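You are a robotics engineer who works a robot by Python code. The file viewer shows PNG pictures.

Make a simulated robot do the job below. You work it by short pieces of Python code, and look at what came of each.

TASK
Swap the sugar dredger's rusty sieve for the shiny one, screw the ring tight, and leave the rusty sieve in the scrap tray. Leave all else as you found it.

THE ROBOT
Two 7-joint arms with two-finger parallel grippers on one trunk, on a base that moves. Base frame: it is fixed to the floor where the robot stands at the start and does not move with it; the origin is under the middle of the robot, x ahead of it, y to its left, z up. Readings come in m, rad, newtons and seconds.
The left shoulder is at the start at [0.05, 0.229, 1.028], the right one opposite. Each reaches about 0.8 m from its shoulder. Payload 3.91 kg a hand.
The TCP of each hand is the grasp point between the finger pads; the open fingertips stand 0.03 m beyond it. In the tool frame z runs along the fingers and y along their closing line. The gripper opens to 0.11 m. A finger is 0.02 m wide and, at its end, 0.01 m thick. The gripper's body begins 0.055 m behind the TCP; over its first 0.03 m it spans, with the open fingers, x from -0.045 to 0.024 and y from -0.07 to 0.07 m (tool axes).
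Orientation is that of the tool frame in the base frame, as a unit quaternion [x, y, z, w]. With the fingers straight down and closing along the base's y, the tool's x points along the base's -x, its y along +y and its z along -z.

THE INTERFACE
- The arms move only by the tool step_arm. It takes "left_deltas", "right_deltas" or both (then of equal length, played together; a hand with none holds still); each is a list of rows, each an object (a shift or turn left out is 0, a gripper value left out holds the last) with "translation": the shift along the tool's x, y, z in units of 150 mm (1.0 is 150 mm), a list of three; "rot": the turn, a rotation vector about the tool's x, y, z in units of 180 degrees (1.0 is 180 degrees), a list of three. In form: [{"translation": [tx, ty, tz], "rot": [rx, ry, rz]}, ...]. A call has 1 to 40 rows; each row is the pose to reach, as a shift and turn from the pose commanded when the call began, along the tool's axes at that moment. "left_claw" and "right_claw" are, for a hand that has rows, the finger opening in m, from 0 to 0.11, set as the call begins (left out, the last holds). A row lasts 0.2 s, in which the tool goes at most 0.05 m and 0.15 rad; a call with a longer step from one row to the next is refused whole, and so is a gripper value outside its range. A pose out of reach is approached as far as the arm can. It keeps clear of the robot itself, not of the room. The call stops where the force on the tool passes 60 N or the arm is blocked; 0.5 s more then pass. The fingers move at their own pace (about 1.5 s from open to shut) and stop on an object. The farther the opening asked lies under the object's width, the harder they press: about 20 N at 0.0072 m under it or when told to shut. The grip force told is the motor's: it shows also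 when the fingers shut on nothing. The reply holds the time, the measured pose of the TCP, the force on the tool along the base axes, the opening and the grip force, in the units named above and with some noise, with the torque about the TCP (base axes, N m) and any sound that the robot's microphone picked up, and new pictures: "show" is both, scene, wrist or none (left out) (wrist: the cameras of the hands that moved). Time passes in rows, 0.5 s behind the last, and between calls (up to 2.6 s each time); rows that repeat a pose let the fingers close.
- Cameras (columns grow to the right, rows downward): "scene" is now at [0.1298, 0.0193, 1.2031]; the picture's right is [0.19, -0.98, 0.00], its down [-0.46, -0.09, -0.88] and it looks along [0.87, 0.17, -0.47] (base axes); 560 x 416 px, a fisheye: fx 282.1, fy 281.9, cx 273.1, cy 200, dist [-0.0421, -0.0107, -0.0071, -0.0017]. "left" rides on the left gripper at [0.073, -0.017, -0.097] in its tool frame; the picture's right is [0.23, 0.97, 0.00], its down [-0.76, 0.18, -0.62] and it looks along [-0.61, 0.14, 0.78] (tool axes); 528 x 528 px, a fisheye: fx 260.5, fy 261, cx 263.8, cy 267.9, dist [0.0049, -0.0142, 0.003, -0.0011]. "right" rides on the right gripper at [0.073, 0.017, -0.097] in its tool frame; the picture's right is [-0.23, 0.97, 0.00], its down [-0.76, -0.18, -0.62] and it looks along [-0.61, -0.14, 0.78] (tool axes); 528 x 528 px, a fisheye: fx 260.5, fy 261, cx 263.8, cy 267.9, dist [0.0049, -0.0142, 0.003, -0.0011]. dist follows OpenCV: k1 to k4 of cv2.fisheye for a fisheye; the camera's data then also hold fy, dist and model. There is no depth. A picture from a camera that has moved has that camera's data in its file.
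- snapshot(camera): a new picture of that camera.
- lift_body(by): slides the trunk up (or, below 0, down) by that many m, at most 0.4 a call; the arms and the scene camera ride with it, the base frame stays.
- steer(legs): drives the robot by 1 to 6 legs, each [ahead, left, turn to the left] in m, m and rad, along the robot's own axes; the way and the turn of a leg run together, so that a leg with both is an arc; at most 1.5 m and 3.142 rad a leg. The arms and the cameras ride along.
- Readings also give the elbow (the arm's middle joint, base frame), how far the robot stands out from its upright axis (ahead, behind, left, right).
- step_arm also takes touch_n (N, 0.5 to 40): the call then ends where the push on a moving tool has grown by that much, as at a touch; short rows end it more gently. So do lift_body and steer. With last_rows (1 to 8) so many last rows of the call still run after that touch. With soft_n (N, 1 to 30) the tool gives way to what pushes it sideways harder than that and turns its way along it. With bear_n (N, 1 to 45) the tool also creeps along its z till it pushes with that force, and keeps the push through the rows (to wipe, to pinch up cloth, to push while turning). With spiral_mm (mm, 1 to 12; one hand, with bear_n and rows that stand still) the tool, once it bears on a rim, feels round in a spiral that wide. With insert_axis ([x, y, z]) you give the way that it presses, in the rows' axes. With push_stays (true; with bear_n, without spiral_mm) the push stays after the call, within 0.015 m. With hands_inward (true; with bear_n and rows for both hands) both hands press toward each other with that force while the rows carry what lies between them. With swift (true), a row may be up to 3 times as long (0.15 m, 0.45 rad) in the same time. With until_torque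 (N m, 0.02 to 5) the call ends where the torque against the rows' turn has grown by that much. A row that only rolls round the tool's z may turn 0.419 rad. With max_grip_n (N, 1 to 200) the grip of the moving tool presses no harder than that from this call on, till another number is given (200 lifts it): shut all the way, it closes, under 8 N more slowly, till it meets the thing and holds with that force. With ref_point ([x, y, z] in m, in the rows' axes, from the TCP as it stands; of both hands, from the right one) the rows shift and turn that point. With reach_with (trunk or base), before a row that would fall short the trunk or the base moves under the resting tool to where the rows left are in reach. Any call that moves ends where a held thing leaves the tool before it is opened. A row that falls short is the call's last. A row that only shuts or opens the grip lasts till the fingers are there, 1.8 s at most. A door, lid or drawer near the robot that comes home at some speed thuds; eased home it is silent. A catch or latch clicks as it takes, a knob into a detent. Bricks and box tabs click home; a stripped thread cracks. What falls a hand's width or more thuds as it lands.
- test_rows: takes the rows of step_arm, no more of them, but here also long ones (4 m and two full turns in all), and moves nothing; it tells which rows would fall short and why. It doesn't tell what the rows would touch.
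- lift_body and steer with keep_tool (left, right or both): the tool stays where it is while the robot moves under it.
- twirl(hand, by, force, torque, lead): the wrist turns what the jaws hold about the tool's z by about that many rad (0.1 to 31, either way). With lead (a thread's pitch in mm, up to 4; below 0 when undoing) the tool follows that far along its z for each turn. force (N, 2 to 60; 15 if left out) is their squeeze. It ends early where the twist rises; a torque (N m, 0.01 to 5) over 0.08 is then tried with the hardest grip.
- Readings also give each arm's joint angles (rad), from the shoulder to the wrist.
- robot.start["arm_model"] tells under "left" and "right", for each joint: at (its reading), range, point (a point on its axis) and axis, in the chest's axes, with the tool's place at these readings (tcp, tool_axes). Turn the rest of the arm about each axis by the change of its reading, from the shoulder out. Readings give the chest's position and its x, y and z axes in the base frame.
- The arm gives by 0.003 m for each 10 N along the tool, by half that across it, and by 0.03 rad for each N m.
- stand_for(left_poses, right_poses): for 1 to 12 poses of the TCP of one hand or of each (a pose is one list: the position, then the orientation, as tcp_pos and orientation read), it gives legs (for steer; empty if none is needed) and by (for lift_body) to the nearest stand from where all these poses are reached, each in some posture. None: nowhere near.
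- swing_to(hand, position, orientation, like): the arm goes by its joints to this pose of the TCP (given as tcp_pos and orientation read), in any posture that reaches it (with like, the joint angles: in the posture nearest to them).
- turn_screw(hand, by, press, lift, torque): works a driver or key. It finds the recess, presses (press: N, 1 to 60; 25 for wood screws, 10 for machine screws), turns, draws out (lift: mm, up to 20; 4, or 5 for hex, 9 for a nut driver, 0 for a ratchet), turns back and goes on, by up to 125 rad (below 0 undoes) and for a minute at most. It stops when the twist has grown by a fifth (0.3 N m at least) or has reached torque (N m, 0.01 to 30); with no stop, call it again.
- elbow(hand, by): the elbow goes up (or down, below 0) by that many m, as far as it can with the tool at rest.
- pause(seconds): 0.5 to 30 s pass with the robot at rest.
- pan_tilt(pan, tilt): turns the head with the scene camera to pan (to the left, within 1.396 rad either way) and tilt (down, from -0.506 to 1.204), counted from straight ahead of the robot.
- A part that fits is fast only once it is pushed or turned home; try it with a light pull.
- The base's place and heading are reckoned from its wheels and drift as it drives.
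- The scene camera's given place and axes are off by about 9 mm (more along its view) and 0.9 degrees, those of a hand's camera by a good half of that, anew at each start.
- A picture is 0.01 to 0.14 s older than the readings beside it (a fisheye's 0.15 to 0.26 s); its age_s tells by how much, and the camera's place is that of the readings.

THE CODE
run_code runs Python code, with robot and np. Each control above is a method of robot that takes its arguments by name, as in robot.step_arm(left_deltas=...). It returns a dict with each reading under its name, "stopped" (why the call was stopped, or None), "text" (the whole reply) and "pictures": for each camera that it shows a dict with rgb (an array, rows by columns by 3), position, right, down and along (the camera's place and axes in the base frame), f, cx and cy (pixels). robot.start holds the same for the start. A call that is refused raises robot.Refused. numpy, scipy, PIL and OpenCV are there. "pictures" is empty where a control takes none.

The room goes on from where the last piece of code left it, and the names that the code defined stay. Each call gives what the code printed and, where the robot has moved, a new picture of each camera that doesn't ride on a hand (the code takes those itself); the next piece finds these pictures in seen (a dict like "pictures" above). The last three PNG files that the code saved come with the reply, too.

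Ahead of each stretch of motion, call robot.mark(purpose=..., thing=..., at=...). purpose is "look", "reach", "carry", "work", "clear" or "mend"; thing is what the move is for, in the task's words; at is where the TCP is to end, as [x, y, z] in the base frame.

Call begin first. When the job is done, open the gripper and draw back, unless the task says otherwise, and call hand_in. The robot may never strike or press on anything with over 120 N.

Request:
begin()

```text
The code runs in /workdir/runs/start0.
t: 0.0
left_tcp_pos: [0.5403, 0.1289, 1.1289]
left_orientation: [0.001, 1.0, 0.0, 0.0]
left_contact_force: [-0.4, -0.2, 0.6]
left_wrist_torque: [0.0, 0.03, -0.03]
left_gripper_width: 0.1102
left_grip_force: 0.0
left_joint angles: [2.105, 0.22, -1.573, 0.799, -1.257, 2.011, -2.492]
left_elbow: [0.314, 0.2772, 1.1833]
right_tcp_pos: [0.3623, -0.2046, 1.1663]
right_orientation: [0.0, 1.0, 0.001, 0.0]
right_contact_force: [-0.6, 0.4, 0.4]
right_wrist_torque: [0.0, 0.0, 0.02]
right_gripper_width: 0.11
right_grip_force: 0.1
right_joint angles: [2.456, 0.728, -1.681, 1.6, -0.859, 2.011, -2.142]
right_elbow: [0.2037, -0.4219, 1.2172]
trunk travel left (down, up): [-0.248, 0.255]
robot x, y, heading: [0.0001, -0.0025, 0.002]
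stands out: [0.588, 0.295, 0.339, 0.486]
chest position: [0.0012, 0.0005, 1.0284]
chest axes: [[1.0, 0.0, 0.0], [0.0, 1.0, 0.0], [0.0, 0.0, 1.0]]
head pan, tilt: [0.188, 0.492]
at 0 s; pictures: scene
```

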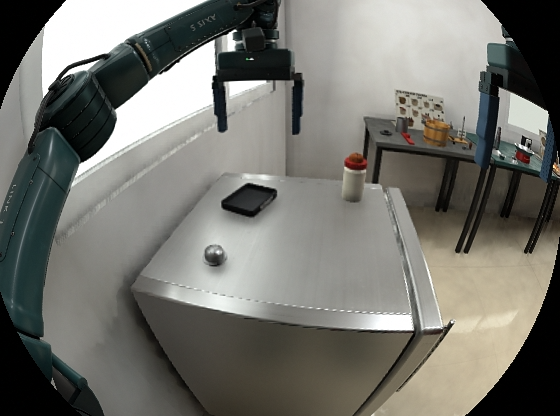

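```python
from PIL import Image
import cv2
print(robot.start.keys())
print(robot.start['text'])
def save(p,name,scale=2,crop=None):
    im=p['rgb'] if isinstance(p,dict) else p
    if crop is not None:
        x0,y0,x1,y1=crop; im=im[y0:y1,x0:x1]
    im=Image.fromarray(np.asarray(im,dtype=np.uint8))
    im=im.resize((int(im.width*scale),int(im.height*scale)),Image.BICUBIC)
    im.save(name)
S=robot.snapshot(camera='scene'); L=robot.snapshot(camera='left'); R=robot.snapshot(camera='right')
print(S.keys())
s0=S['pictures']['scene']; l0=L['pictures']['left']; r0=R['pictures']['right']
for p in (s0,l0,r0): print({k:v for k,v in p.items() if k!='rgb'})
save(s0,'s.png',4,(170,130,420,300)); save(l0,'l.png'); save(r0,'r.png')
print(robot.start['arm_model'])
```

```text
dict_keys(['stopped', 'text', 't', 'left_tcp_pos', 'left_orientation', 'left_contact_force', 'left_wrist_torque', 'left_gripper_width', 'left_grip_force', 'left_joint angles', 'left_elbow', 'right_tcp_pos', 'right_orientation', 'right_contact_force', 'right_wrist_torque', 'right_gripper_width', 'right_grip_force', 'right_joint angles', 'right_elbow', 'trunk travel left (down, up)', 'robot x, y, heading', 'stands out', 'chest position', 'chest axes', 'head pan, tilt', 'pictures', 'arm_model'])
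t: 0.0
left_tcp_pos: [0.5403, 0.1289, 1.1289]
left_orientation: [0.001, 1.0, 0.0, 0.0]
left_contact_force: [-0.4, -0.2, 0.6]
left_wrist_torque: [0.0, 0.03, -0.03]
left_gripper_width: 0.1102
left_grip_force: 0.0
left_joint angles: [2.105, 0.22, -1.573, 0.799, -1.257, 2.011, -2.492]
left_elbow: [0.314, 0.2772, 1.1833]
right_tcp_pos: [0.3623, -0.2046, 1.1663]
right_orientation: [0.0, 1.0, 0.001, 0.0]
right_contact_force: [-0.6, 0.4, 0.4]
right_wrist_torque: [0.0, 0.0, 0.02]
right_gripper_width: 0.11
right_grip_force: 0.1
right_joint angles: [2.456, 0.728, -1.681, 1.6, -0.859, 2.011, -2.142]
right_elbow: [0.2037, -0.4219, 1.2172]
trunk travel left (down, up): [-0.248, 0.255]
robot x, y, heading: [0.0001, -0.0025, 0.002]
stands out: [0.588, 0.295, 0.339, 0.486]
chest position: [0.0012, 0.0005, 1.0284]
chest axes: [[1.0, 0.0, 0.0], [0.0, 1.0, 0.0], [0.0, 0.0, 1.0]]
head pan, tilt: [0.188, 0.492]
dict_keys(['stopped', 'text', 'taken', 'pictures'])
{'position': array([0.1298, 0.0193, 1.2031]), 'right': array([ 0.1882, -0.9821,  0.    ]), 'down': array([-0.4648, -0.089 , -0.8809]), 'along': array([ 0.8652,  0.1658, -0.4732]), 'f': 282.1, 'cx': 273.1, 'cy': 200.0, 'fy': 281.9, 'dist': array([-0.0421, -0.0107, -0.0071, -0.0017]), 'model': 'fisheye', 'age_s': 0.195}
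{'position': array([0.4655, 0.1138, 1.2261]), 'right': array([-2.282e-01,  9.736e-01, -5.000e-04]), 'down': array([0.7617, 0.1788, 0.6228]), 'along': array([ 0.6064,  0.1417, -0.7824]), 'f': 260.5, 'cx': 263.8, 'cy': 267.9, 'fy': 261.0, 'dist': array([ 0.0049, -0.0142,  0.003 , -0.0011]), 'model': 'fisheye', 'age_s': 0.195}
{'position': array([ 0.29  , -0.1872,  1.2622]), 'right': array([0.227 , 0.974 , 0.0012]), 'down': array([ 0.7611, -0.1782,  0.6236]), 'along': array([ 0.6076, -0.1407, -0.7817]), 'f': 260.5, 'cx': 263.8, 'cy': 267.9, 'fy': 261.0, 'dist': array([ 0.0049, -0.0142,  0.003 , -0.0011]), 'model': 'fisheye', 'age_s': 0.242}
{'left': {'at': [2.10574, 0.22078, -1.57324, 0.79954, -1.25594, 2.00992, -2.4925], 'range': [[-1.15192, 2.96706], [-0.40143, 2.56563], [-2.56563, 2.56563], [0.03491, 2.51327], [-2.86234, 2.86234], [-2.00713, 2.00713], [-3.00197, 3.00197]], 'point': [[0.05, 0.1646, 0.0], [0.05, 0.229, 0.0], [0.1281, 0.2494, 0.0463], [0.314, 0.2774, 0.1564], [0.3926, 0.2416, 0.2028], [0.5397, 0.13, 0.2896], [0.5397, 0.13, 0.2346]], 'axis': [[0.0, -1.0, 0.0], [-0.5098, 0.0, 0.8603], [-0.8394, -0.2189, -0.4974], [0.5093, 0.0023, -0.8606], [-0.7211, 0.547, -0.4253], [0.6044, 0.7967, -0.0001], [0.0, 0.0002, 1.0]], 'slides': [False, False, False, False, False, False, False], 'tcp': [0.5397, 0.13, 0.0996], 'tool_axes': [[-1.0, -0.0001, 0.0], [-0.0001, 1.0, -0.0002], [0.0, -0.0002, -1.0]]}, 'right': {'at': [2.45655, 0.7271, -1.67988, 1.59977, -0.85888, 2.00992, -2.141], 'range': [[-1.15192, 2.96706], [-0.40143, 2.56563], [-2.56563, 2.56563], [0.03491, 2.51327], [-2.86234, 2.86234], [-2.00713, 2.00713], [-3.00197, 3.00197]], 'point': [[0.05, -0.1646, 0.0], [0.05, -0.229, 0.0], [0.094, -0.2908, 0.0538], [0.2066, -0.4202, 0.1882], [0.2632, -0.3599, 0.2409], [0.3629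, -0.2045, 0.3278], [0.3629, -0.2045, 0.2728]], 'axis': [[0.0, -1.0, 0.0], [0.7744, 0.0, -0.6327], [0.4727, -0.6647, 0.5786], [-0.724, 0.0814, 0.685], [0.4884, 0.7617, 0.4258], [-0.8418, 0.5398, -0.0001], [0.0004, 0.0005, -1.0]], 'slides': [False, False, False, False, False, False, False], 'tcp': [0.3629, -0.2045, 0.1378], 'tool_axes': [[-1.0, 0.0, -0.0004], [0.0, 1.0, 0.0005], [0.0004, 0.0005, -1.0]]}}
at 0 s; pictures: s.png, l.png, r.png
```

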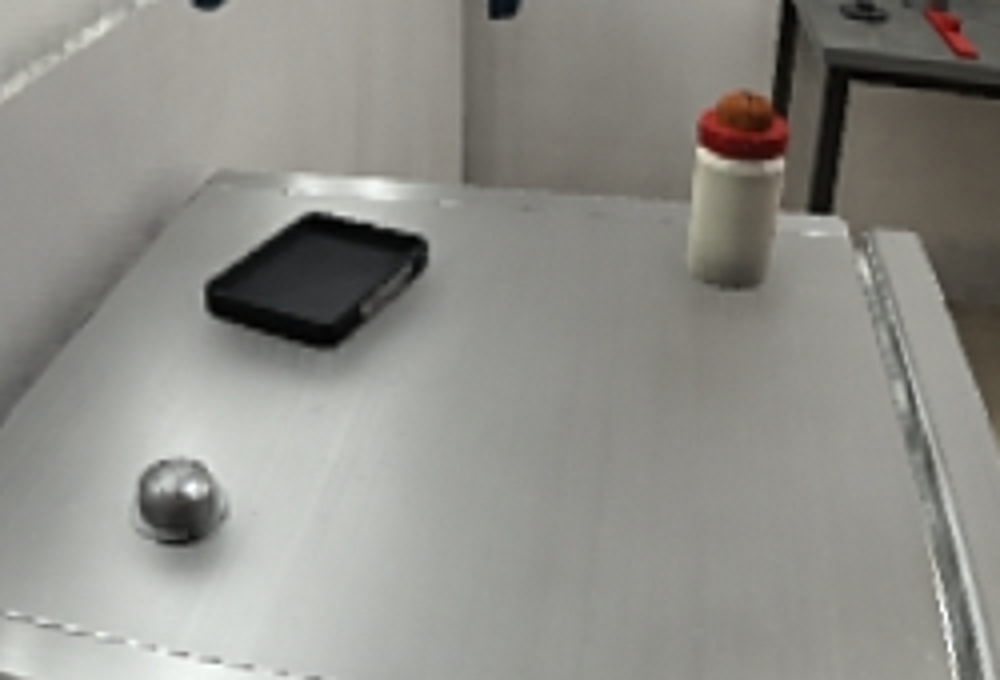

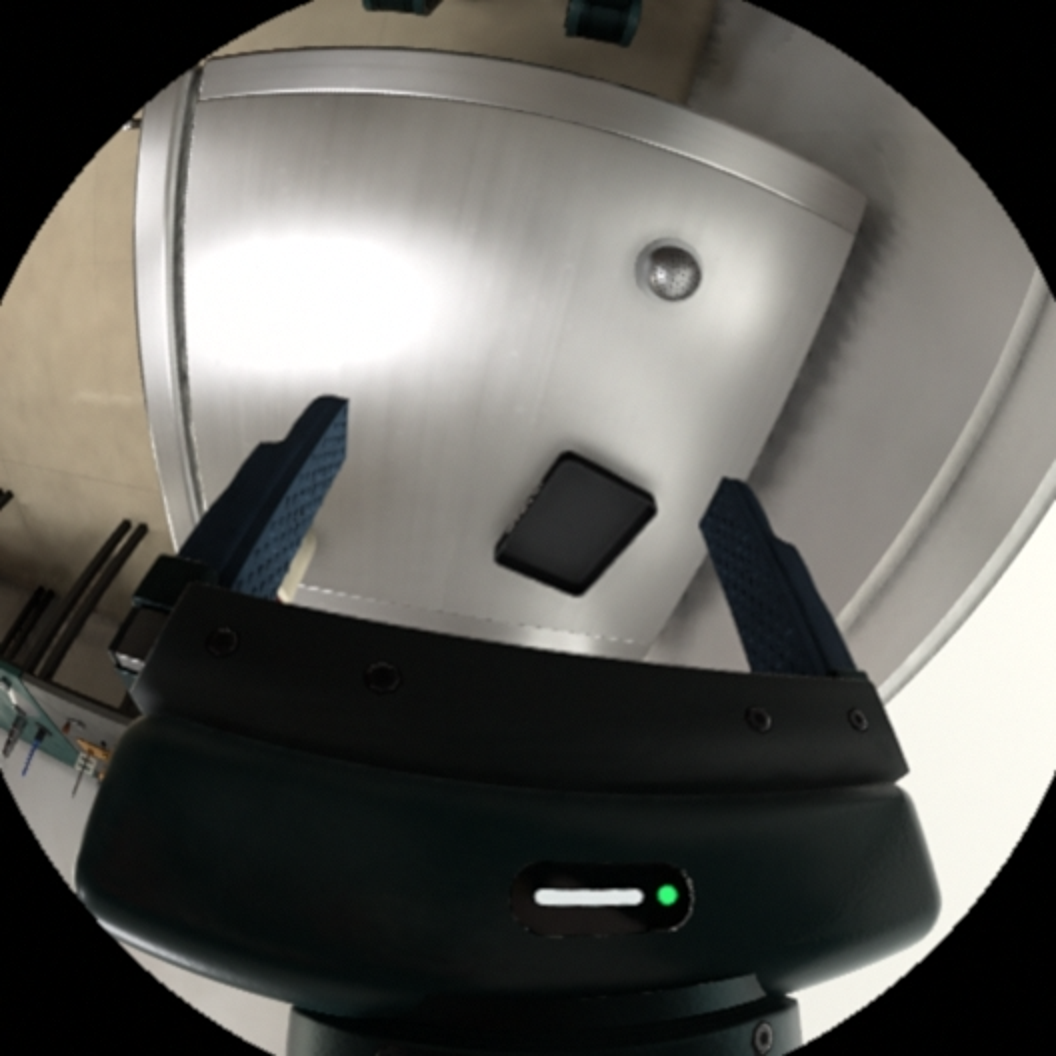

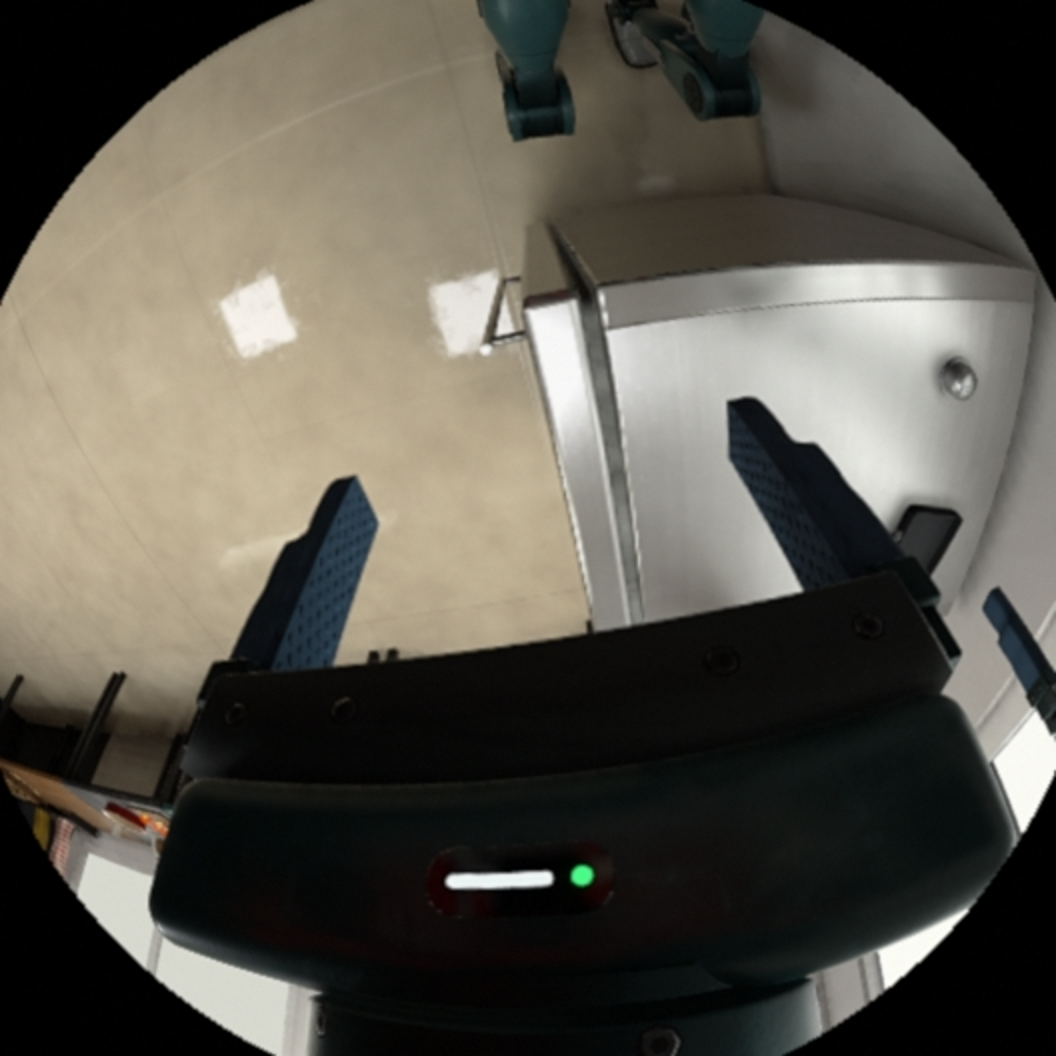

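```python
from scipy.spatial.transform import Rotation as Rot, Slerp
def ray(p,u,v):
    K=np.array([[p['f'],0,p['cx']],[0,p['fy'],p['cy']],[0,0,1.]])
    x=(u-p['cx'])/p['f']; y=(v-p['cy'])/p['fy']
    td=np.hypot(x,y); k=p['dist']; th=td
    for i in range(30):
        f=th*(1+k[0]*th**2+k[1]*th**4+k[2]*th**6+k[3]*th**8)-td
        df=1+3*k[0]*th**2+5*k[1]*th**4+7*k[2]*th**6+9*k[3]*th**8
        th-=f/df
    s=np.sin(th)/td if td>1e-9 else 1
    d=x*s*np.array(p['right'])+y*s*np.array(p['down'])+np.cos(th)*np.array(p['along'])
    return np.array(p['position']),d/np.linalg.norm(d)
def proj(p,P):
    P=np.atleast_2d(P)-np.array(p['position'])
    x=P@p['right'];y=P@p['down'];z=P@p['along']
    r=np.hypot(x,y); th=np.arctan2(r,z); k=p['dist']
    td=th*(1+k[0]*th**2+k[1]*th**4+k[2]*th**6+k[3]*th**8)
    return np.c_[p['cx']+p['f']*td*x/np.maximum(r,1e-12),p['cy']+p['fy']*td*y/np.maximum(r,1e-12)]
def tri(obs):
    A=np.zeros((3,3));b=np.zeros(3);rs=[]
    for p,u,v in obs:
        o,d=ray(p,u,v);M=np.eye(3)-np.outer(d,d);A+=M;b+=M@o;rs.append((o,M))
    X=np.linalg.solve(A,b)
    return X,[round(float(np.linalg.norm(M@(X-o))),4) for o,M in rs]
def onz(p,u,v,z):
    o,d=ray(p,u,v);return o+d*(z-o[2])/d[2]
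np.set_printoptions(precision=4,suppress=True)
sc=lambda x,y:(170+x/4-.375,130+y/4-.375)
h=lambda x,y:(x/2-.25,y/2-.25)
print('sieve',tri([(s0,*sc(180,498)),(l0,*h(674,273)),(r0,*h(959,380))]))
print('corner near left',tri([(s0,132,287),(l0,*h(866,199)),(r0,*h(1034,268))]))
print('corner near right',tri([(s0,414,331),(l0,*h(207,59)),(r0,*h(600,286))]))
print('tray near',tri([(s0,*sc(333,320)),(l0,*h(568,452))]))
print('tray left',tri([(s0,*sc(206,290)),(l0,*h(657,505))]))
print('tray far',tri([(s0,*sc(313,211)),(l0,*h(580,596))]))
print('tray right',tri([(s0,*sc(429,238)),(l0,*h(495,556))]))
save(s0,'s.png',12,(325,140,385,215)); save(l0,'l.png',10,(300,100,375,170));save(s0,'s2.png',14,(190,235,240,280))
```

```text
sieve (array([0.4994, 0.2102, 0.8732]), [0.0093, 0.0113, 0.0037])
corner near left (array([0.3826, 0.3364, 0.8611]), [0.0112, 0.0118, 0.0071])
corner near right (array([ 0.38  , -0.1498,  0.8556]), [0.0049, 0.0053, 0.0011])
tray near (array([0.6415, 0.1734, 0.8945]), [0.0109, 0.0109])
tray left (array([0.6714, 0.2577, 0.8902]), [0.0098, 0.0098])
tray far (array([0.7799, 0.2235, 0.8941]), [0.0115, 0.0115])
tray right (array([0.7553, 0.141 , 0.8911]), [0.0113, 0.0113])
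at 0 s; pictures: s.png, l.png, s2.png
```

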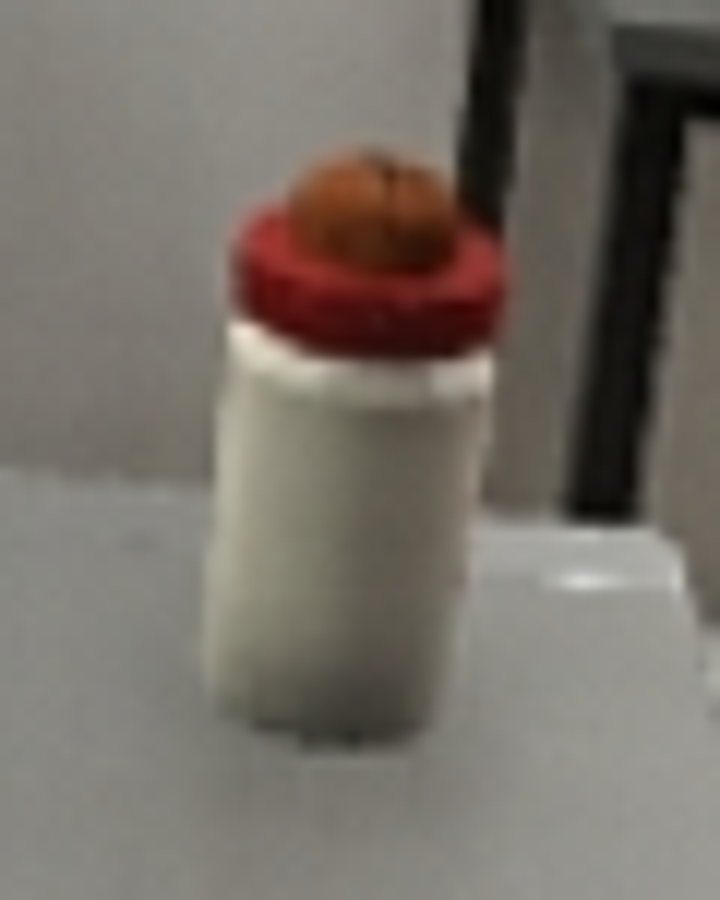

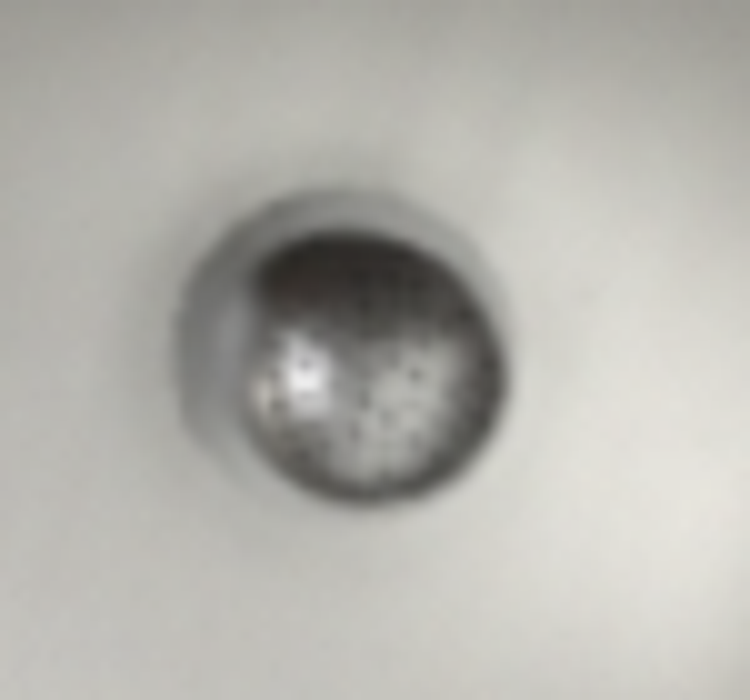

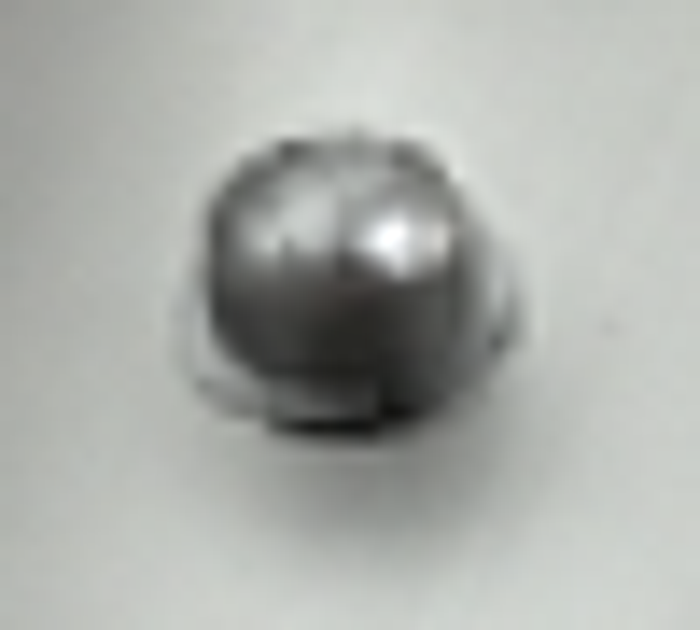

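```python
for z in (0.85,0.86,0.87):
    B=onz(s0,352.6,197.5,z); print(z,'base',B, 'sieve',onz(s0,214.5,258,z),onz(l0,334,135,z))
    d=np.linalg.norm(B-s0['position']); 
    def hgt(u,v):
        o,dd=ray(s0,u,v); t=np.linalg.norm((B-o)[:2])/np.linalg.norm(dd[:2]); return o+dd*t
    print(' ring top c',hgt(355.5,160.5),'dome top',hgt(356,152), 'w',np.linalg.norm(hgt(343.5,162)-hgt(367,163)),np.linalg.norm(hgt(348.5,158)-hgt(363,158)),np.linalg.norm(hgt(342.5,180)-hgt(364.5,182)))
print(tri([(l0,*h(674,273)),(r0,*h(959,380))]))
print(tri([(l0,*h(866,199)),(r0,*h(1034,268))]),tri([(l0,*h(207,59)),(r0,*h(600,286))]))
from PIL import ImageDraw
def overlay(p,pts,name,scale=2,crop=None,lines=()):
    im=p['rgb']; x0=y0=0
    if crop is not None:
        x0,y0,x1,y1=crop; im=im[y0:y1,x0:x1]
    im=Image.fromarray(np.asarray(im,dtype=np.uint8)); im=im.resize((int(im.width*scale),int(im.height*scale)),Image.BICUBIC)
    dr=ImageDraw.Draw(im)
    T=lambda P:[((u-x0+.5)*scale,(v-y0+.5)*scale) for u,v in proj(p,P)]
    if len(pts):
        for u,v in T(np.array(pts)): dr.ellipse([u-2,v-2,u+2,v+2],fill=(0,255,0))
    for ln in lines: dr.line(T(ln),fill=(0,255,255))
    im.save(name)
def tips(pos,q,w):
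    R=Rot.from_quat(q); return [np.array(pos)+R.apply([x,s*(w/2+t),0.03]) for x in(-.01,.01) for s in(-1,1) for t in (0,0.01)]
st=robot.start
tl=tips(st['left_tcp_pos'],st['left_orientation'],.11);tr=tips(st['right_tcp_pos'],st['right_orientation'],.11)
overlay(s0,tl+tr,'s.png',3,(180,0,560,220));overlay(l0,tl,'l.png',3,(80,160,460,360));overlay(r0,tr+tl,'r.png',3,(80,160,528,380))
```

```text
0.85 base [ 0.8313 -0.0709  0.85  ] sieve [0.5179 0.2105 0.85  ] [0.4984 0.2243 0.85  ]
 ring top c [ 0.832  -0.0658  0.9587] dome top [ 0.8321 -0.0647  0.9823] w 0.06309106373196845 0.03872636467640746 0.06081860175389159
0.86 base [ 0.8115 -0.0683  0.86  ] sieve [0.5069 0.2051 0.86  ] [0.4976 0.2213 0.86  ]
 ring top c [ 0.8121 -0.0634  0.9657] dome top [ 0.8122 -0.0623  0.9885] w 0.061304287642136426 0.0376296112162996 0.05909618312591392
0.87 base [ 0.7916 -0.0658  0.87  ] sieve [0.4959 0.1997 0.87  ] [0.4967 0.2184 0.87  ]
 ring top c [ 0.7922 -0.061   0.9726] dome top [ 0.7923 -0.0599  0.9948] w 0.05951751155230442 0.0365328577561918 0.057373764497936255
(array([0.5019, 0.2242, 0.857 ]), [0.0043, 0.0043])
(array([0.3788, 0.3627, 0.8392]), [0.0023, 0.0023]) (array([ 0.3793, -0.1493,  0.8486]), [0.0017, 0.0017])
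at 0 s; pictures: s.png, l.png, r.png
```

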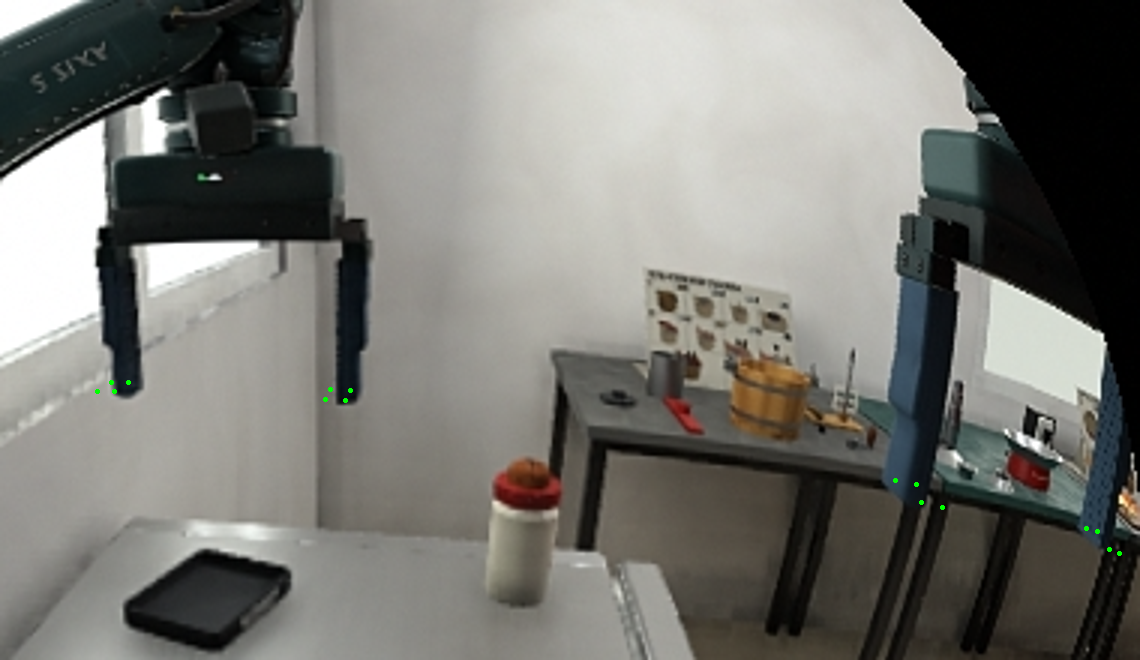

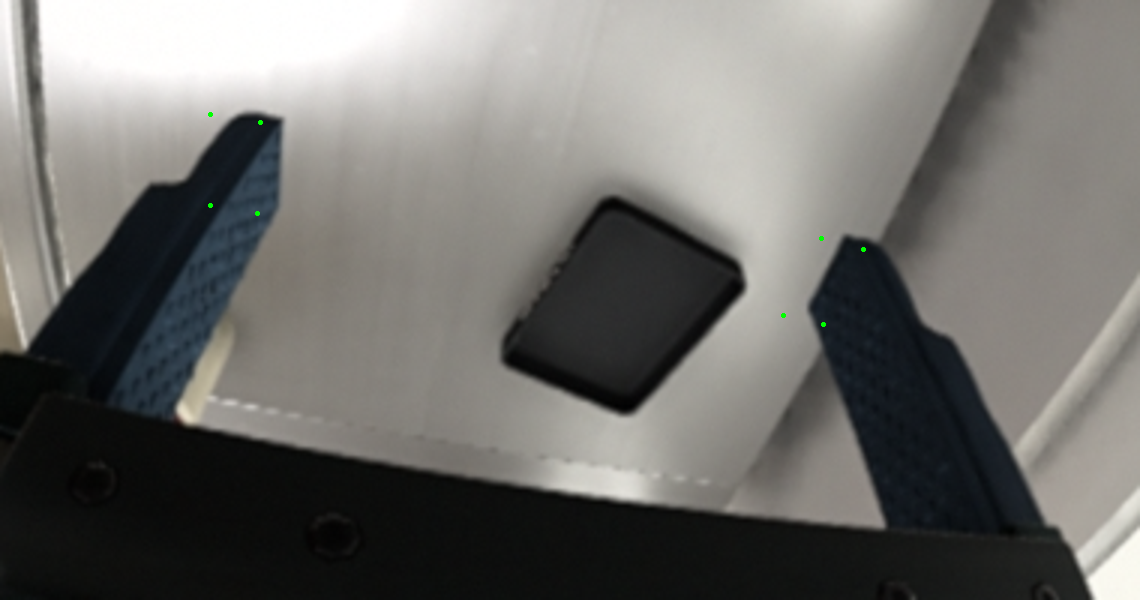

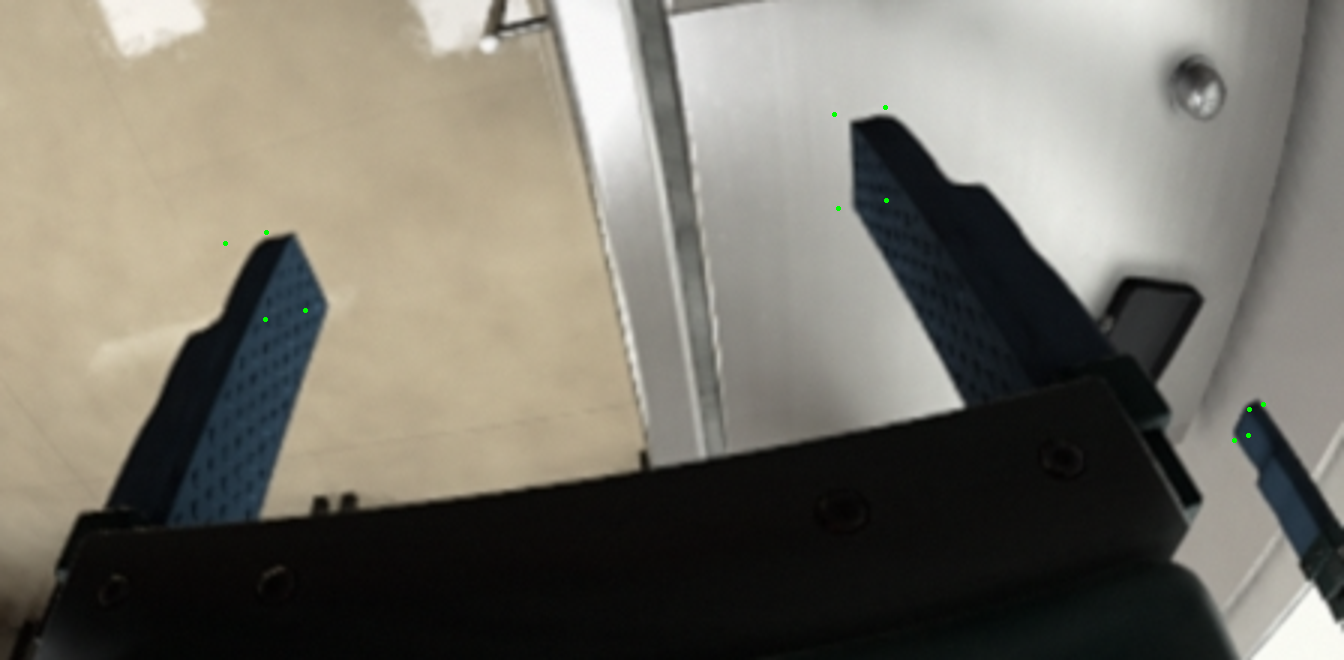

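```python
def avg(cam,n=4):
    ps=[robot.snapshot(camera=cam)['pictures'][cam] for i in range(n)]
    p=dict(ps[0]); p['rgb']=np.mean([q['rgb'].astype(float) for q in ps],0).round().astype(np.uint8)
    p['position']=np.mean([q['position'] for q in ps],0)
    M=np.mean([np.c_[q['right'],q['down'],q['along']] for q in ps],0); U,_,Vt=np.linalg.svd(M); M=U@Vt
    p['right'],p['down'],p['along']=M.T; p['cam']=cam
    return p
s0=avg('scene',6);l0=avg('left',6);r0=avg('right',6)
def tiles(items,name,half=12,sc=10,cols=5,gamma=1.0):
    n=len(items);W=2*half*sc;rows=(n+cols-1)//cols
    out=Image.new('RGB',(cols*W,rows*W))
    for i,(p,u,v) in enumerate(items):
        M=np.array([[1/sc,0,u-half+.5/sc],[0,1/sc,v-half+.5/sc]])
        t=cv2.warpAffine(p['rgb'],M,(W,W),flags=cv2.INTER_CUBIC|cv2.WARP_INVERSE_MAP)
        t=(255*(t/255.)**gamma).astype(np.uint8)
        t=Image.fromarray(t);d=ImageDraw.Draw(t);c=W/2
        for a,b in(((c-14,c),(c-5,c)),((c+5,c),(c+14,c)),((c,c-14),(c,c-5)),((c,c+5),(c,c+14))): d.line([a,b],fill=(0,255,0))
        d.text((3,3),f"{i} {p.get('cam','')} {u:.1f},{v:.1f}",fill=(255,0,255)); d.rectangle([0,0,W-1,W-1],outline=(255,255,0))
        out.paste(t,((i%cols)*W,(i//cols)*W))
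    out.save(name)
c3=lambda x,y,x0=80,y0=160:(x0+x/3-.5,y0+y/3-.5)
it=[(l0,*c3(283,119)),(l0,*c3(278,210)),(l0,*c3(846,236)),(l0,*c3(809,308)),(r0,*c3(1255,405)),
    (r0,*c3(295,234)),(r0,*c3(328,305)),(r0,*c3(851,121)),(r0,*c3(854,208)),(s0,*c3(126,392,180,0)),
    (s0,*c3(346,400,180,0)),(s0,*c3(905,497,180,0)),(s0,*c3(1095,540,180,0))]
tiles(it,'a.png',gamma=.7)
it=[(s0,132,287),(l0,*h(866,199)),(r0,*h(1034,268)),(s0,414,331),(l0,*h(207,59)),(r0,*h(600,286)),
    (s0,411,315),(l0,*h(201,98)),(r0,*h(607,328)),(s0,140,276),(l0,*h(856,233)),(r0,*h(1033,302)),(s0,453,321),(l0,*h(128,125)),(r0,*h(486,349))]
tiles(it,'b.png')
for z in (0,0.05,0.1,0.15): print(z,onz(r0,*h(540,138),z),onz(r0,*h(725,118),z),onz(l0,*h(600,42),z),onz(l0,*h(395,12),z))
print('feet',tri([(r0,*h(725,118)),(l0,*h(600,42))]))
print('wall',onz(r0,*h(770,185),0),onz(r0,*h(762,125),0),onz(l0,*h(690,100),0),onz(l0,*h(712,20),0))
```

```text
0 [ 0.1842 -0.134   0.    ] [0.1857 0.3004 0.    ] [0.0804 0.1794 0.    ] [ 0.0814 -0.2707  0.    ]
0.05 [ 0.1884 -0.1361  0.05  ] [0.1898 0.2811 0.05  ] [0.0961 0.1767 0.05  ] [ 0.097 -0.255  0.05 ]
0.1 [ 0.1926 -0.1383  0.1   ] [0.194  0.2617 0.1   ] [0.1118 0.174  0.1   ] [ 0.1127 -0.2394  0.1   ]
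0.15 [ 0.1968 -0.1404  0.15  ] [0.1981 0.2424 0.15  ] [0.1275 0.1714 0.15  ] [ 0.1284 -0.2237  0.15  ]
feet (array([0.2115, 0.1536, 0.3941]), [0.0083, 0.0083])
wall [0.3609 0.3901 0.    ] [0.2047 0.3933 0.    ] [0.1539 0.4026 0.    ] [-0.0789  0.3988  0.    ]
at 0 s; pictures: a.png, b.png
```

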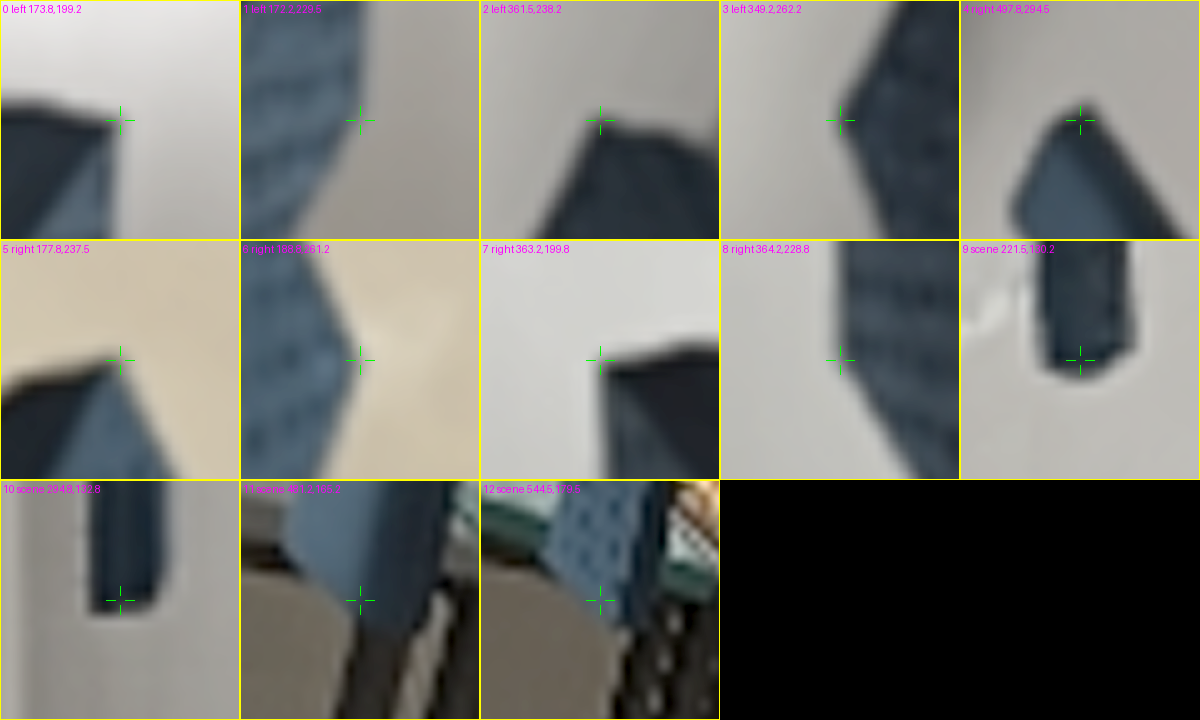

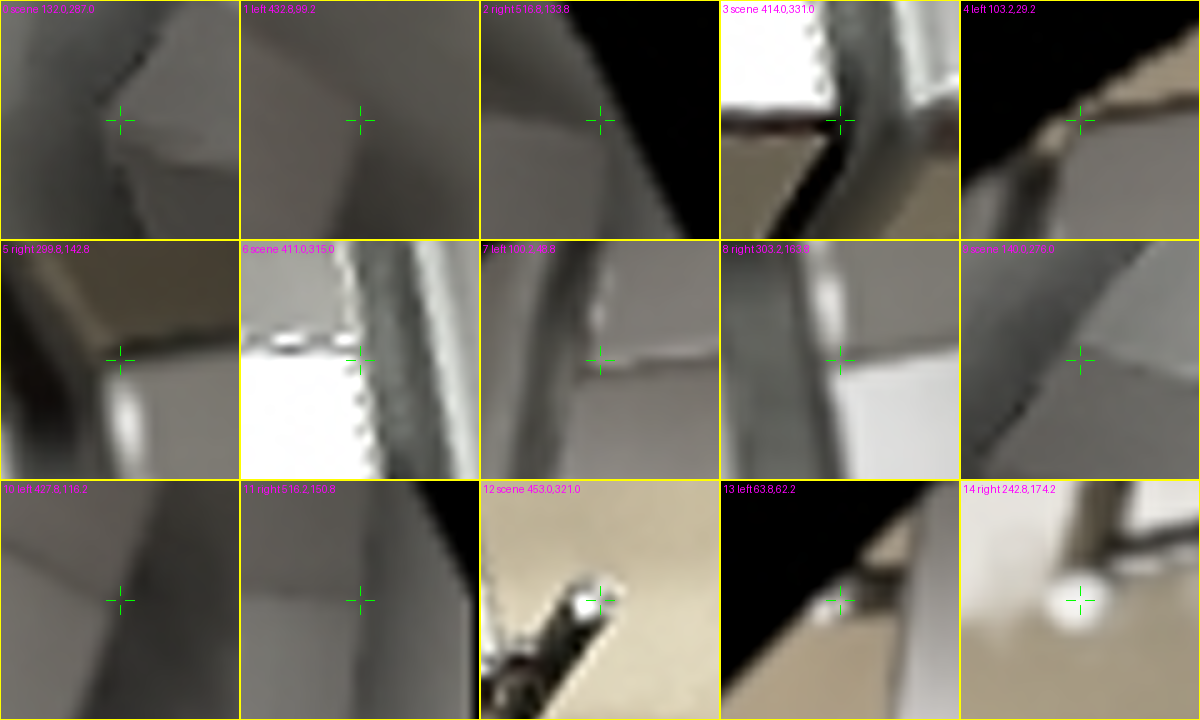

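```python
from scipy.optimize import least_squares
CAL={c:np.zeros(6) for c in('scene','left','right')}
def cor(p,c=None):
    c=CAL[p['cam']] if c is None else c
    M=np.c_[p['right'],p['down'],p['along']]; q=dict(p)
    q['position']=p['position']+M@c[:3]; M2=M@Rot.from_rotvec(c[3:]).as_matrix()
    q['right'],q['down'],q['along']=M2.T; return q
NOM={'left':(np.array([0.073,-0.017,-0.097]),),'right':(np.array([0.073,0.017,-0.097]),)}
Rd=Rot.from_quat([0,1,0,0])
Lp=np.array([0.5397,0.13,1.1284]);Rp=np.array([0.3626,-0.2045,1.1662])
print(Rd.inv().apply(l0['position']-Lp),Rd.inv().apply(r0['position']-Rp))
TL=lambda x,y,z=.03:Lp+Rd.apply([x,y,z]);TR=lambda x,y,z=.03:Rp+Rd.apply([x,y,z])
known=[(l0,173.8,199.0,TL(.01,-.055)),(l0,172.2,229.5,TL(-.01,-.055)),(l0,361.2,238.0,TL(.01,.055)),(l0,349.0,262.0,TL(-.01,.055)),
 (r0,177.8,237.3,TR(.01,-.055)),(r0,188.8,261.2,TR(-.01,-.055)),(r0,363.2,199.9,TR(.01,.055)),(r0,364.2,229.2,TR(-.01,.055)),
 (r0,490.5,303.5,TL(-.01,-.064)),(r0,499,292.3,TL(.01,-.055)),
 (s0,291.7,134.3,TL(.01,-.055)),(s0,227.2,129.2,TL(-.01,.055)),(s0,223,132.3,TL(.01,.055)),
 (s0,538.3,174.8,TR(-.01,-.055)),(s0,546.8,183,TR(.01,-.055)),(s0,486.8,168.5,TR(.01,.055))]
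feats={'sieve':[(s0,213.9,253.8),(l0,337,136.3),(r0,479.3,189.8)],
 'nl':[(s0,130.3,287),(l0,433.3,99.2),(r0,517.5,135)],
 'nr':[(s0,414,330),(l0,102,29.8),(r0,298.5,142.8)],
 'nr2':[(s0,411,313.5),(l0,98.5,50),(r0,302.5,164.2)],
 'nl2':[(s0,138.5,274),(l0,428.3,116.2),(r0,516.5,151)],
 'handle':[(s0,452.5,321),(l0,63,62.8),(r0,242.6,174.4)],
 't1':[(s0,*sc(333,320)),(l0,*h(568,452))],'t2':[(s0,*sc(206,290)),(l0,*h(657,507))],'t3':[(s0,*sc(313,211)),(l0,*h(580,596))],'t4':[(s0,*sc(429,238)),(l0,*h(495,558))]}
def bundle(known,feats,verbose=True):
    names=list(feats); cams=['scene','left','right']
    x0=np.r_[np.zeros(18),np.concatenate([tri(feats[n])[0] for n in names])]
    sig=np.r_[[.005,.005,.008],[.009]*3,([.003]*3+[.0055]*3)*2]
    def res(x):
        C={c:x[6*i:6*i+6] for i,c in enumerate(cams)}; r=[x[:18]/sig]
        for p,u,v,P in known: r.append((proj(cor(p,C[p['cam']]),P)[0]-[u,v])/0.8)
        for j,n in enumerate(names):
            for p,u,v in feats[n]: r.append((proj(cor(p,C[p['cam']]),x[18+3*j:21+3*j])[0]-[u,v])/0.8)
        return np.concatenate(r)
    s=least_squares(res,x0,loss='soft_l1',x_scale=.01)
    for i,c in enumerate(cams): CAL[c]=s.x[6*i:6*i+6]
    if verbose:
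        print(CAL); print('rms',np.sqrt(np.mean(s.fun[18:]**2)),np.abs(s.fun).max())
        for j,n in enumerate(names): print(n,s.x[18+3*j:21+3*j])
    return {n:s.x[18+3*j:21+3*j] for j,n in enumerate(names)}
F=bundle(known,feats)
s0c=cor(s0)
for z in (0.84,0.85,0.86):
    B=onz(s0c,352.6,197.5,z); print(z,'base',B)
    def hgt(u,v):
        o,dd=ray(s0c,u,v); t=np.linalg.norm((B-o)[:2])/np.linalg.norm(dd[:2]); return o+dd*t
    print(' ring top c',hgt(355.5,160.5),'dome top',hgt(356,152), 'w',np.linalg.norm(hgt(343.5,162)-hgt(367,163)))
```

```text
[ 0.0742 -0.0162 -0.0977] [ 0.0726  0.0173 -0.096 ]
{'scene': array([ 0.0023, -0.001 , -0.0157, -0.0057, -0.0227,  0.0036]), 'left': array([-0.002 , -0.0001,  0.0008, -0.0014, -0.0101, -0.001 ]), 'right': array([-0.0058,  0.0002, -0.0035, -0.003 ,  0.0079,  0.0008])}
rms 0.5924423923053757 2.5242271523459214
sieve [0.5003 0.2183 0.8664]
nl [0.3812 0.3551 0.8466]
nr [ 0.3793 -0.1543  0.8512]
nr2 [ 0.4154 -0.1536  0.8512]
nl2 [0.4142 0.3514 0.8541]
handle [ 0.4225 -0.2587  0.8169]
t1 [0.6459 0.1795 0.887 ]
t2 [0.6831 0.2692 0.8769]
t3 [0.7898 0.232  0.885 ]
t4 [0.7623 0.1464 0.8849]
0.84 base [ 0.8396 -0.0606  0.84  ]
 ring top c [ 0.84   -0.0567  0.9527] dome top [ 0.8401 -0.0558  0.977 ] w 0.06500612763313758
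0.85 base [ 0.8201 -0.0586  0.85  ]
 ring top c [ 0.8205 -0.0548  0.9596] dome top [ 0.8206 -0.0539  0.9833] w 0.06325596366811172
0.86 base [ 0.8007 -0.0566  0.86  ]
 ring top c [ 0.8011 -0.0529  0.9666] dome top [ 0.8012 -0.052   0.9896] w 0.06150579970308589
at 0 s; pictures: none, as the robot has not moved
```

```python
AM=robot.start['arm_model']
def fk(hand,q,chest=np.zeros(3)):
    m=AM[hand];R=np.eye(3);t=np.zeros(3);pts=[]
    for i in range(7):
        a=np.array(m['axis'][i]);a=a/np.linalg.norm(a);p=np.array(m['point'][i])
        pts.append(R@p+t+chest)
        Ri=Rot.from_rotvec(a*(q[i]-m['at'][i])).as_matrix()
        t=t+R@(p-Ri@p);R=R@Ri
    return R@np.array(m['tcp'])+t+chest, Rot.from_matrix(R@np.array(m['tool_axes']).T), np.array(pts)
def ik(hand,P,Rr,q0,chest,w=0.002):
    rg=np.array(AM[hand]['range']);q0=np.clip(q0,rg[:,0]+1e-4,rg[:,1]-1e-4)
    def res(q):
        p,r,_=fk(hand,q,chest);return np.r_[p-P,0.3*(r*Rr.inv()).as_rotvec(),w*(q-q0)]
    s=least_squares(res,q0,bounds=(rg[:,0],rg[:,1]));return s.x,np.linalg.norm(s.fun[:6])
def side(yaw,tilt,up=True):
    y,t=np.radians([yaw,tilt]); z=np.array([np.cos(y)*np.cos(t),np.sin(y)*np.cos(t),-np.sin(t)])
    x=np.array([np.cos(y)*np.sin(t),np.sin(y)*np.sin(t),np.cos(t)])*(1 if up else -1)
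    return Rot.from_matrix(np.c_[x,np.cross(z,x),z])
def down(yaw): return Rot.from_euler('z',yaw,degrees=True)*Rd
_,_,pts=fk('left',AM['left']['at']);print(np.linalg.norm(pts[3]-pts[1]),np.linalg.norm(pts[5]-pts[3]))
ch=np.array([0.12,-0.11,1.08]);rng=np.random.default_rng(0)
for nm,P,Rr in(('far',[0.81,-0.063,0.905],side(30,8)),('near',[0.56,-0.03,0.905],side(45,8))):
    rg=np.array(AM['right']['range'])
    for k in range(10):
        q,e=ik('right',np.array(P),Rr,rng.uniform(rg[:,0],rg[:,1])*.7 if k else np.array(AM['right']['at']),ch)
        if e<.002: print(nm,k,q.round(2),fk('right',q,ch)[2][3].round(2))
for nm,P in(('jar',[0.57,-0.02,0.97]),('sieve',[0.5,0.218,0.885]),('tray',[0.73,0.21,0.89]),('ring',[0.56,0.1,0.885])):
    for yaw in(0,-45):
        q,e=ik('left',np.array(P),down(yaw),np.array(AM['left']['at']),ch);print(nm,yaw,round(e,4),q.round(2),fk('left',q,ch)[2][3].round(2))
pose=lambda P,Rr:[float(v) for v in list(P)+list(Rr.as_quat())]
print(robot.stand_for(left_poses=[pose([0.57,-0.02,0.97],down(0)),pose([0.5,0.218,0.885],down(0)),pose([0.73,0.21,0.89],down(0))],right_poses=[pose([0.81,-0.063,0.905],side(30,8)),pose([0.56,-0.03,0.905],side(45,8))])['text'])
```

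```text
0.3106437187518846 0.300681708788546
far 0 [ 1.22  0.22 -1.49  1.16 -0.26 -0.42 -1.57] [ 0.46 -0.39  0.98]
far 1 [ 1.61  0.11 -2.19  1.16 -0.39 -0.56 -0.72] [ 0.48 -0.36  1.08]
far 2 [ 0.66 -0.4  -0.03  1.16 -2.76  0.54 -0.67] [ 0.36 -0.22  0.87]
far 3 [ 0.84  0.03 -0.76  1.16  0.14 -0.39 -2.72] [ 0.41 -0.34  0.88]
far 4 [ 0.66 -0.33 -0.13  1.16  0.38 -0.51  2.61] [ 0.37 -0.24  0.86]
far 5 [ 0.7  -0.2  -0.34  1.16 -2.81  0.46 -0.25] [ 0.38 -0.27  0.86]
far 6 [ 0.66 -0.4  -0.03  1.16 -2.76  0.54 -0.67] [ 0.36 -0.22  0.87]
far 7 [ 0.66 -0.4  -0.03  1.16 -2.76  0.54 -0.67] [ 0.36 -0.22  0.87]
far 8 [ 1.27  0.22 -1.58  1.16 -0.3  -0.44 -1.45] [ 0.46 -0.39  0.99]
far 9 [ 1.09  0.2  -1.26  1.16 -0.16 -0.39 -1.89] [ 0.45 -0.38  0.94]
near 0 [ 1.13  0.47 -1.65  2.07 -0.34 -0.84 -1.63] [ 0.43 -0.46  0.96]
near 1 [-0.09 -0.4  -0.4   2.07  0.38 -0.9   2.42] [ 0.16 -0.21  0.8 ]
near 2 [ 0.08 -0.09 -0.58  2.07 -2.86  0.78 -0.26] [ 0.21 -0.3   0.77]
near 3 [ 0.08 -0.09 -0.58  2.07 -2.86  0.78 -0.26] [ 0.21 -0.3   0.77]
near 4 [ 1.22  0.46 -1.75  2.07 -0.37 -0.87 -1.51] [ 0.44 -0.46  0.98]
near 5 [-0.09 -0.4  -0.4   2.07  0.38 -0.9   2.42] [ 0.16 -0.21  0.8 ]
near 6 [ 0.85  0.46 -1.37  2.07 -0.25 -0.77 -1.97] [ 0.39 -0.46  0.89]
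near 8 [-0.09 -0.4  -0.4   2.07  0.38 -0.9   2.42] [ 0.16 -0.21  0.8 ]
near 9 [ 0.55  0.36 -1.07  2.07 -0.09 -0.72 -2.4 ] [ 0.33 -0.43  0.83]
jar 0 0.0 [ 1.83  0.51 -1.65  1.71 -1.34  1.59 -1.95] [0.44 0.25 1.15]
jar -45 0.0 [ 1.79  0.51 -1.6   1.71 -1.37  1.62 -2.72] [0.44 0.25 1.14]
sieve 0 0.0 [ 1.79  1.3  -1.83  2.07 -1.55  1.5  -2.37] [0.27 0.41 1.1 ]
sieve -45 0.0278 [ 1.89  1.25 -1.96  2.14 -1.57  1.47 -3.  ] [0.28 0.41 1.11]
tray 0 0.0 [ 1.64  0.6  -1.74  0.89 -1.45  1.51 -2.85] [0.44 0.28 1.1 ]
tray -45 0.1081 [ 1.79  0.74 -1.96  1.46 -1.57  1.31 -3.  ] [0.41 0.31 1.13]
ring 0 0.0 [ 1.71  0.86 -1.76  1.89 -1.51  1.46 -2.13] [0.38 0.34 1.11]
ring -45 0.0 [ 1.7   0.87 -1.75  1.89 -1.52  1.47 -2.92] [0.38 0.34 1.1 ]
legs: None
by: None
at 0 s; pictures: scene
```

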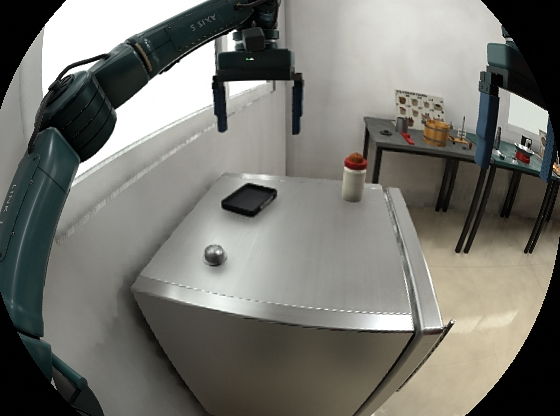

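```python
print(robot.stand_for(right_poses=[pose([0.81,-0.063,0.905],side(33,8)),pose([0.6,-0.04,0.905],side(40,8))])['text'])
print(robot.stand_for(left_poses=[pose([0.6,-0.04,0.97],down(0)),pose([0.5,0.218,0.885],down(20)),pose([0.73,0.21,0.89],down(20))])['text'])
def rows_from(P0,R0,poses):
    return [{'translation':[float(v) for v in R0.inv().apply(np.array(P)-P0)/0.15],'rot':[float(v) for v in (R0.inv()*Rr).as_rotvec()/np.pi]} for P,Rr in poses]
r=robot.test_rows(left_deltas=rows_from(Lp,Rd,[([0.38,0.43,0.885],down(30))]));print(r)
r=robot.test_rows(left_deltas=rows_from(Lp,Rd,[([0.605,0.415,0.89],down(20))]));print(r['text'])
r=robot.test_rows(right_deltas=rows_from(Rp,Rd,[([0.55,-0.1,0.95],side(33,8))]));print(r['text'])
print((Rd.inv()*side(33,8)).as_rotvec())
def ony(p,u,v,y):
    o,d=ray(p,u,v);return o+d*(y-o[1])/d[1]
for uv in((60,238),(140,180),(275,86),(140,150),(200,112)): print(uv,ony(s0c,*uv,0.39))
save(s0,'s.png',2.5)
```

```text
legs: [[0.0, 0.0, 0.524]]
by: -0.1
legs: [[0.0, 0.075, 0.0], [0.0, 0.0, -1.047]]
by: 0.0
{'stopped': None, 'text': 'every row is in reach', 'every row is in reach': '', 'pictures': {}}
every row is in reach
every row is in reach
[-1.745   0.5169  2.0074]
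(60, 238) [0.3025 0.39   1.0089]
(140, 180) [0.5394 0.39   0.9957]
(275, 86) [1.9485 0.39   1.0404]
(140, 150) [0.5585 0.39   1.0554]
(200, 112) [0.8556 0.39   1.0715]
at 0 s; pictures: scene, s.png
```

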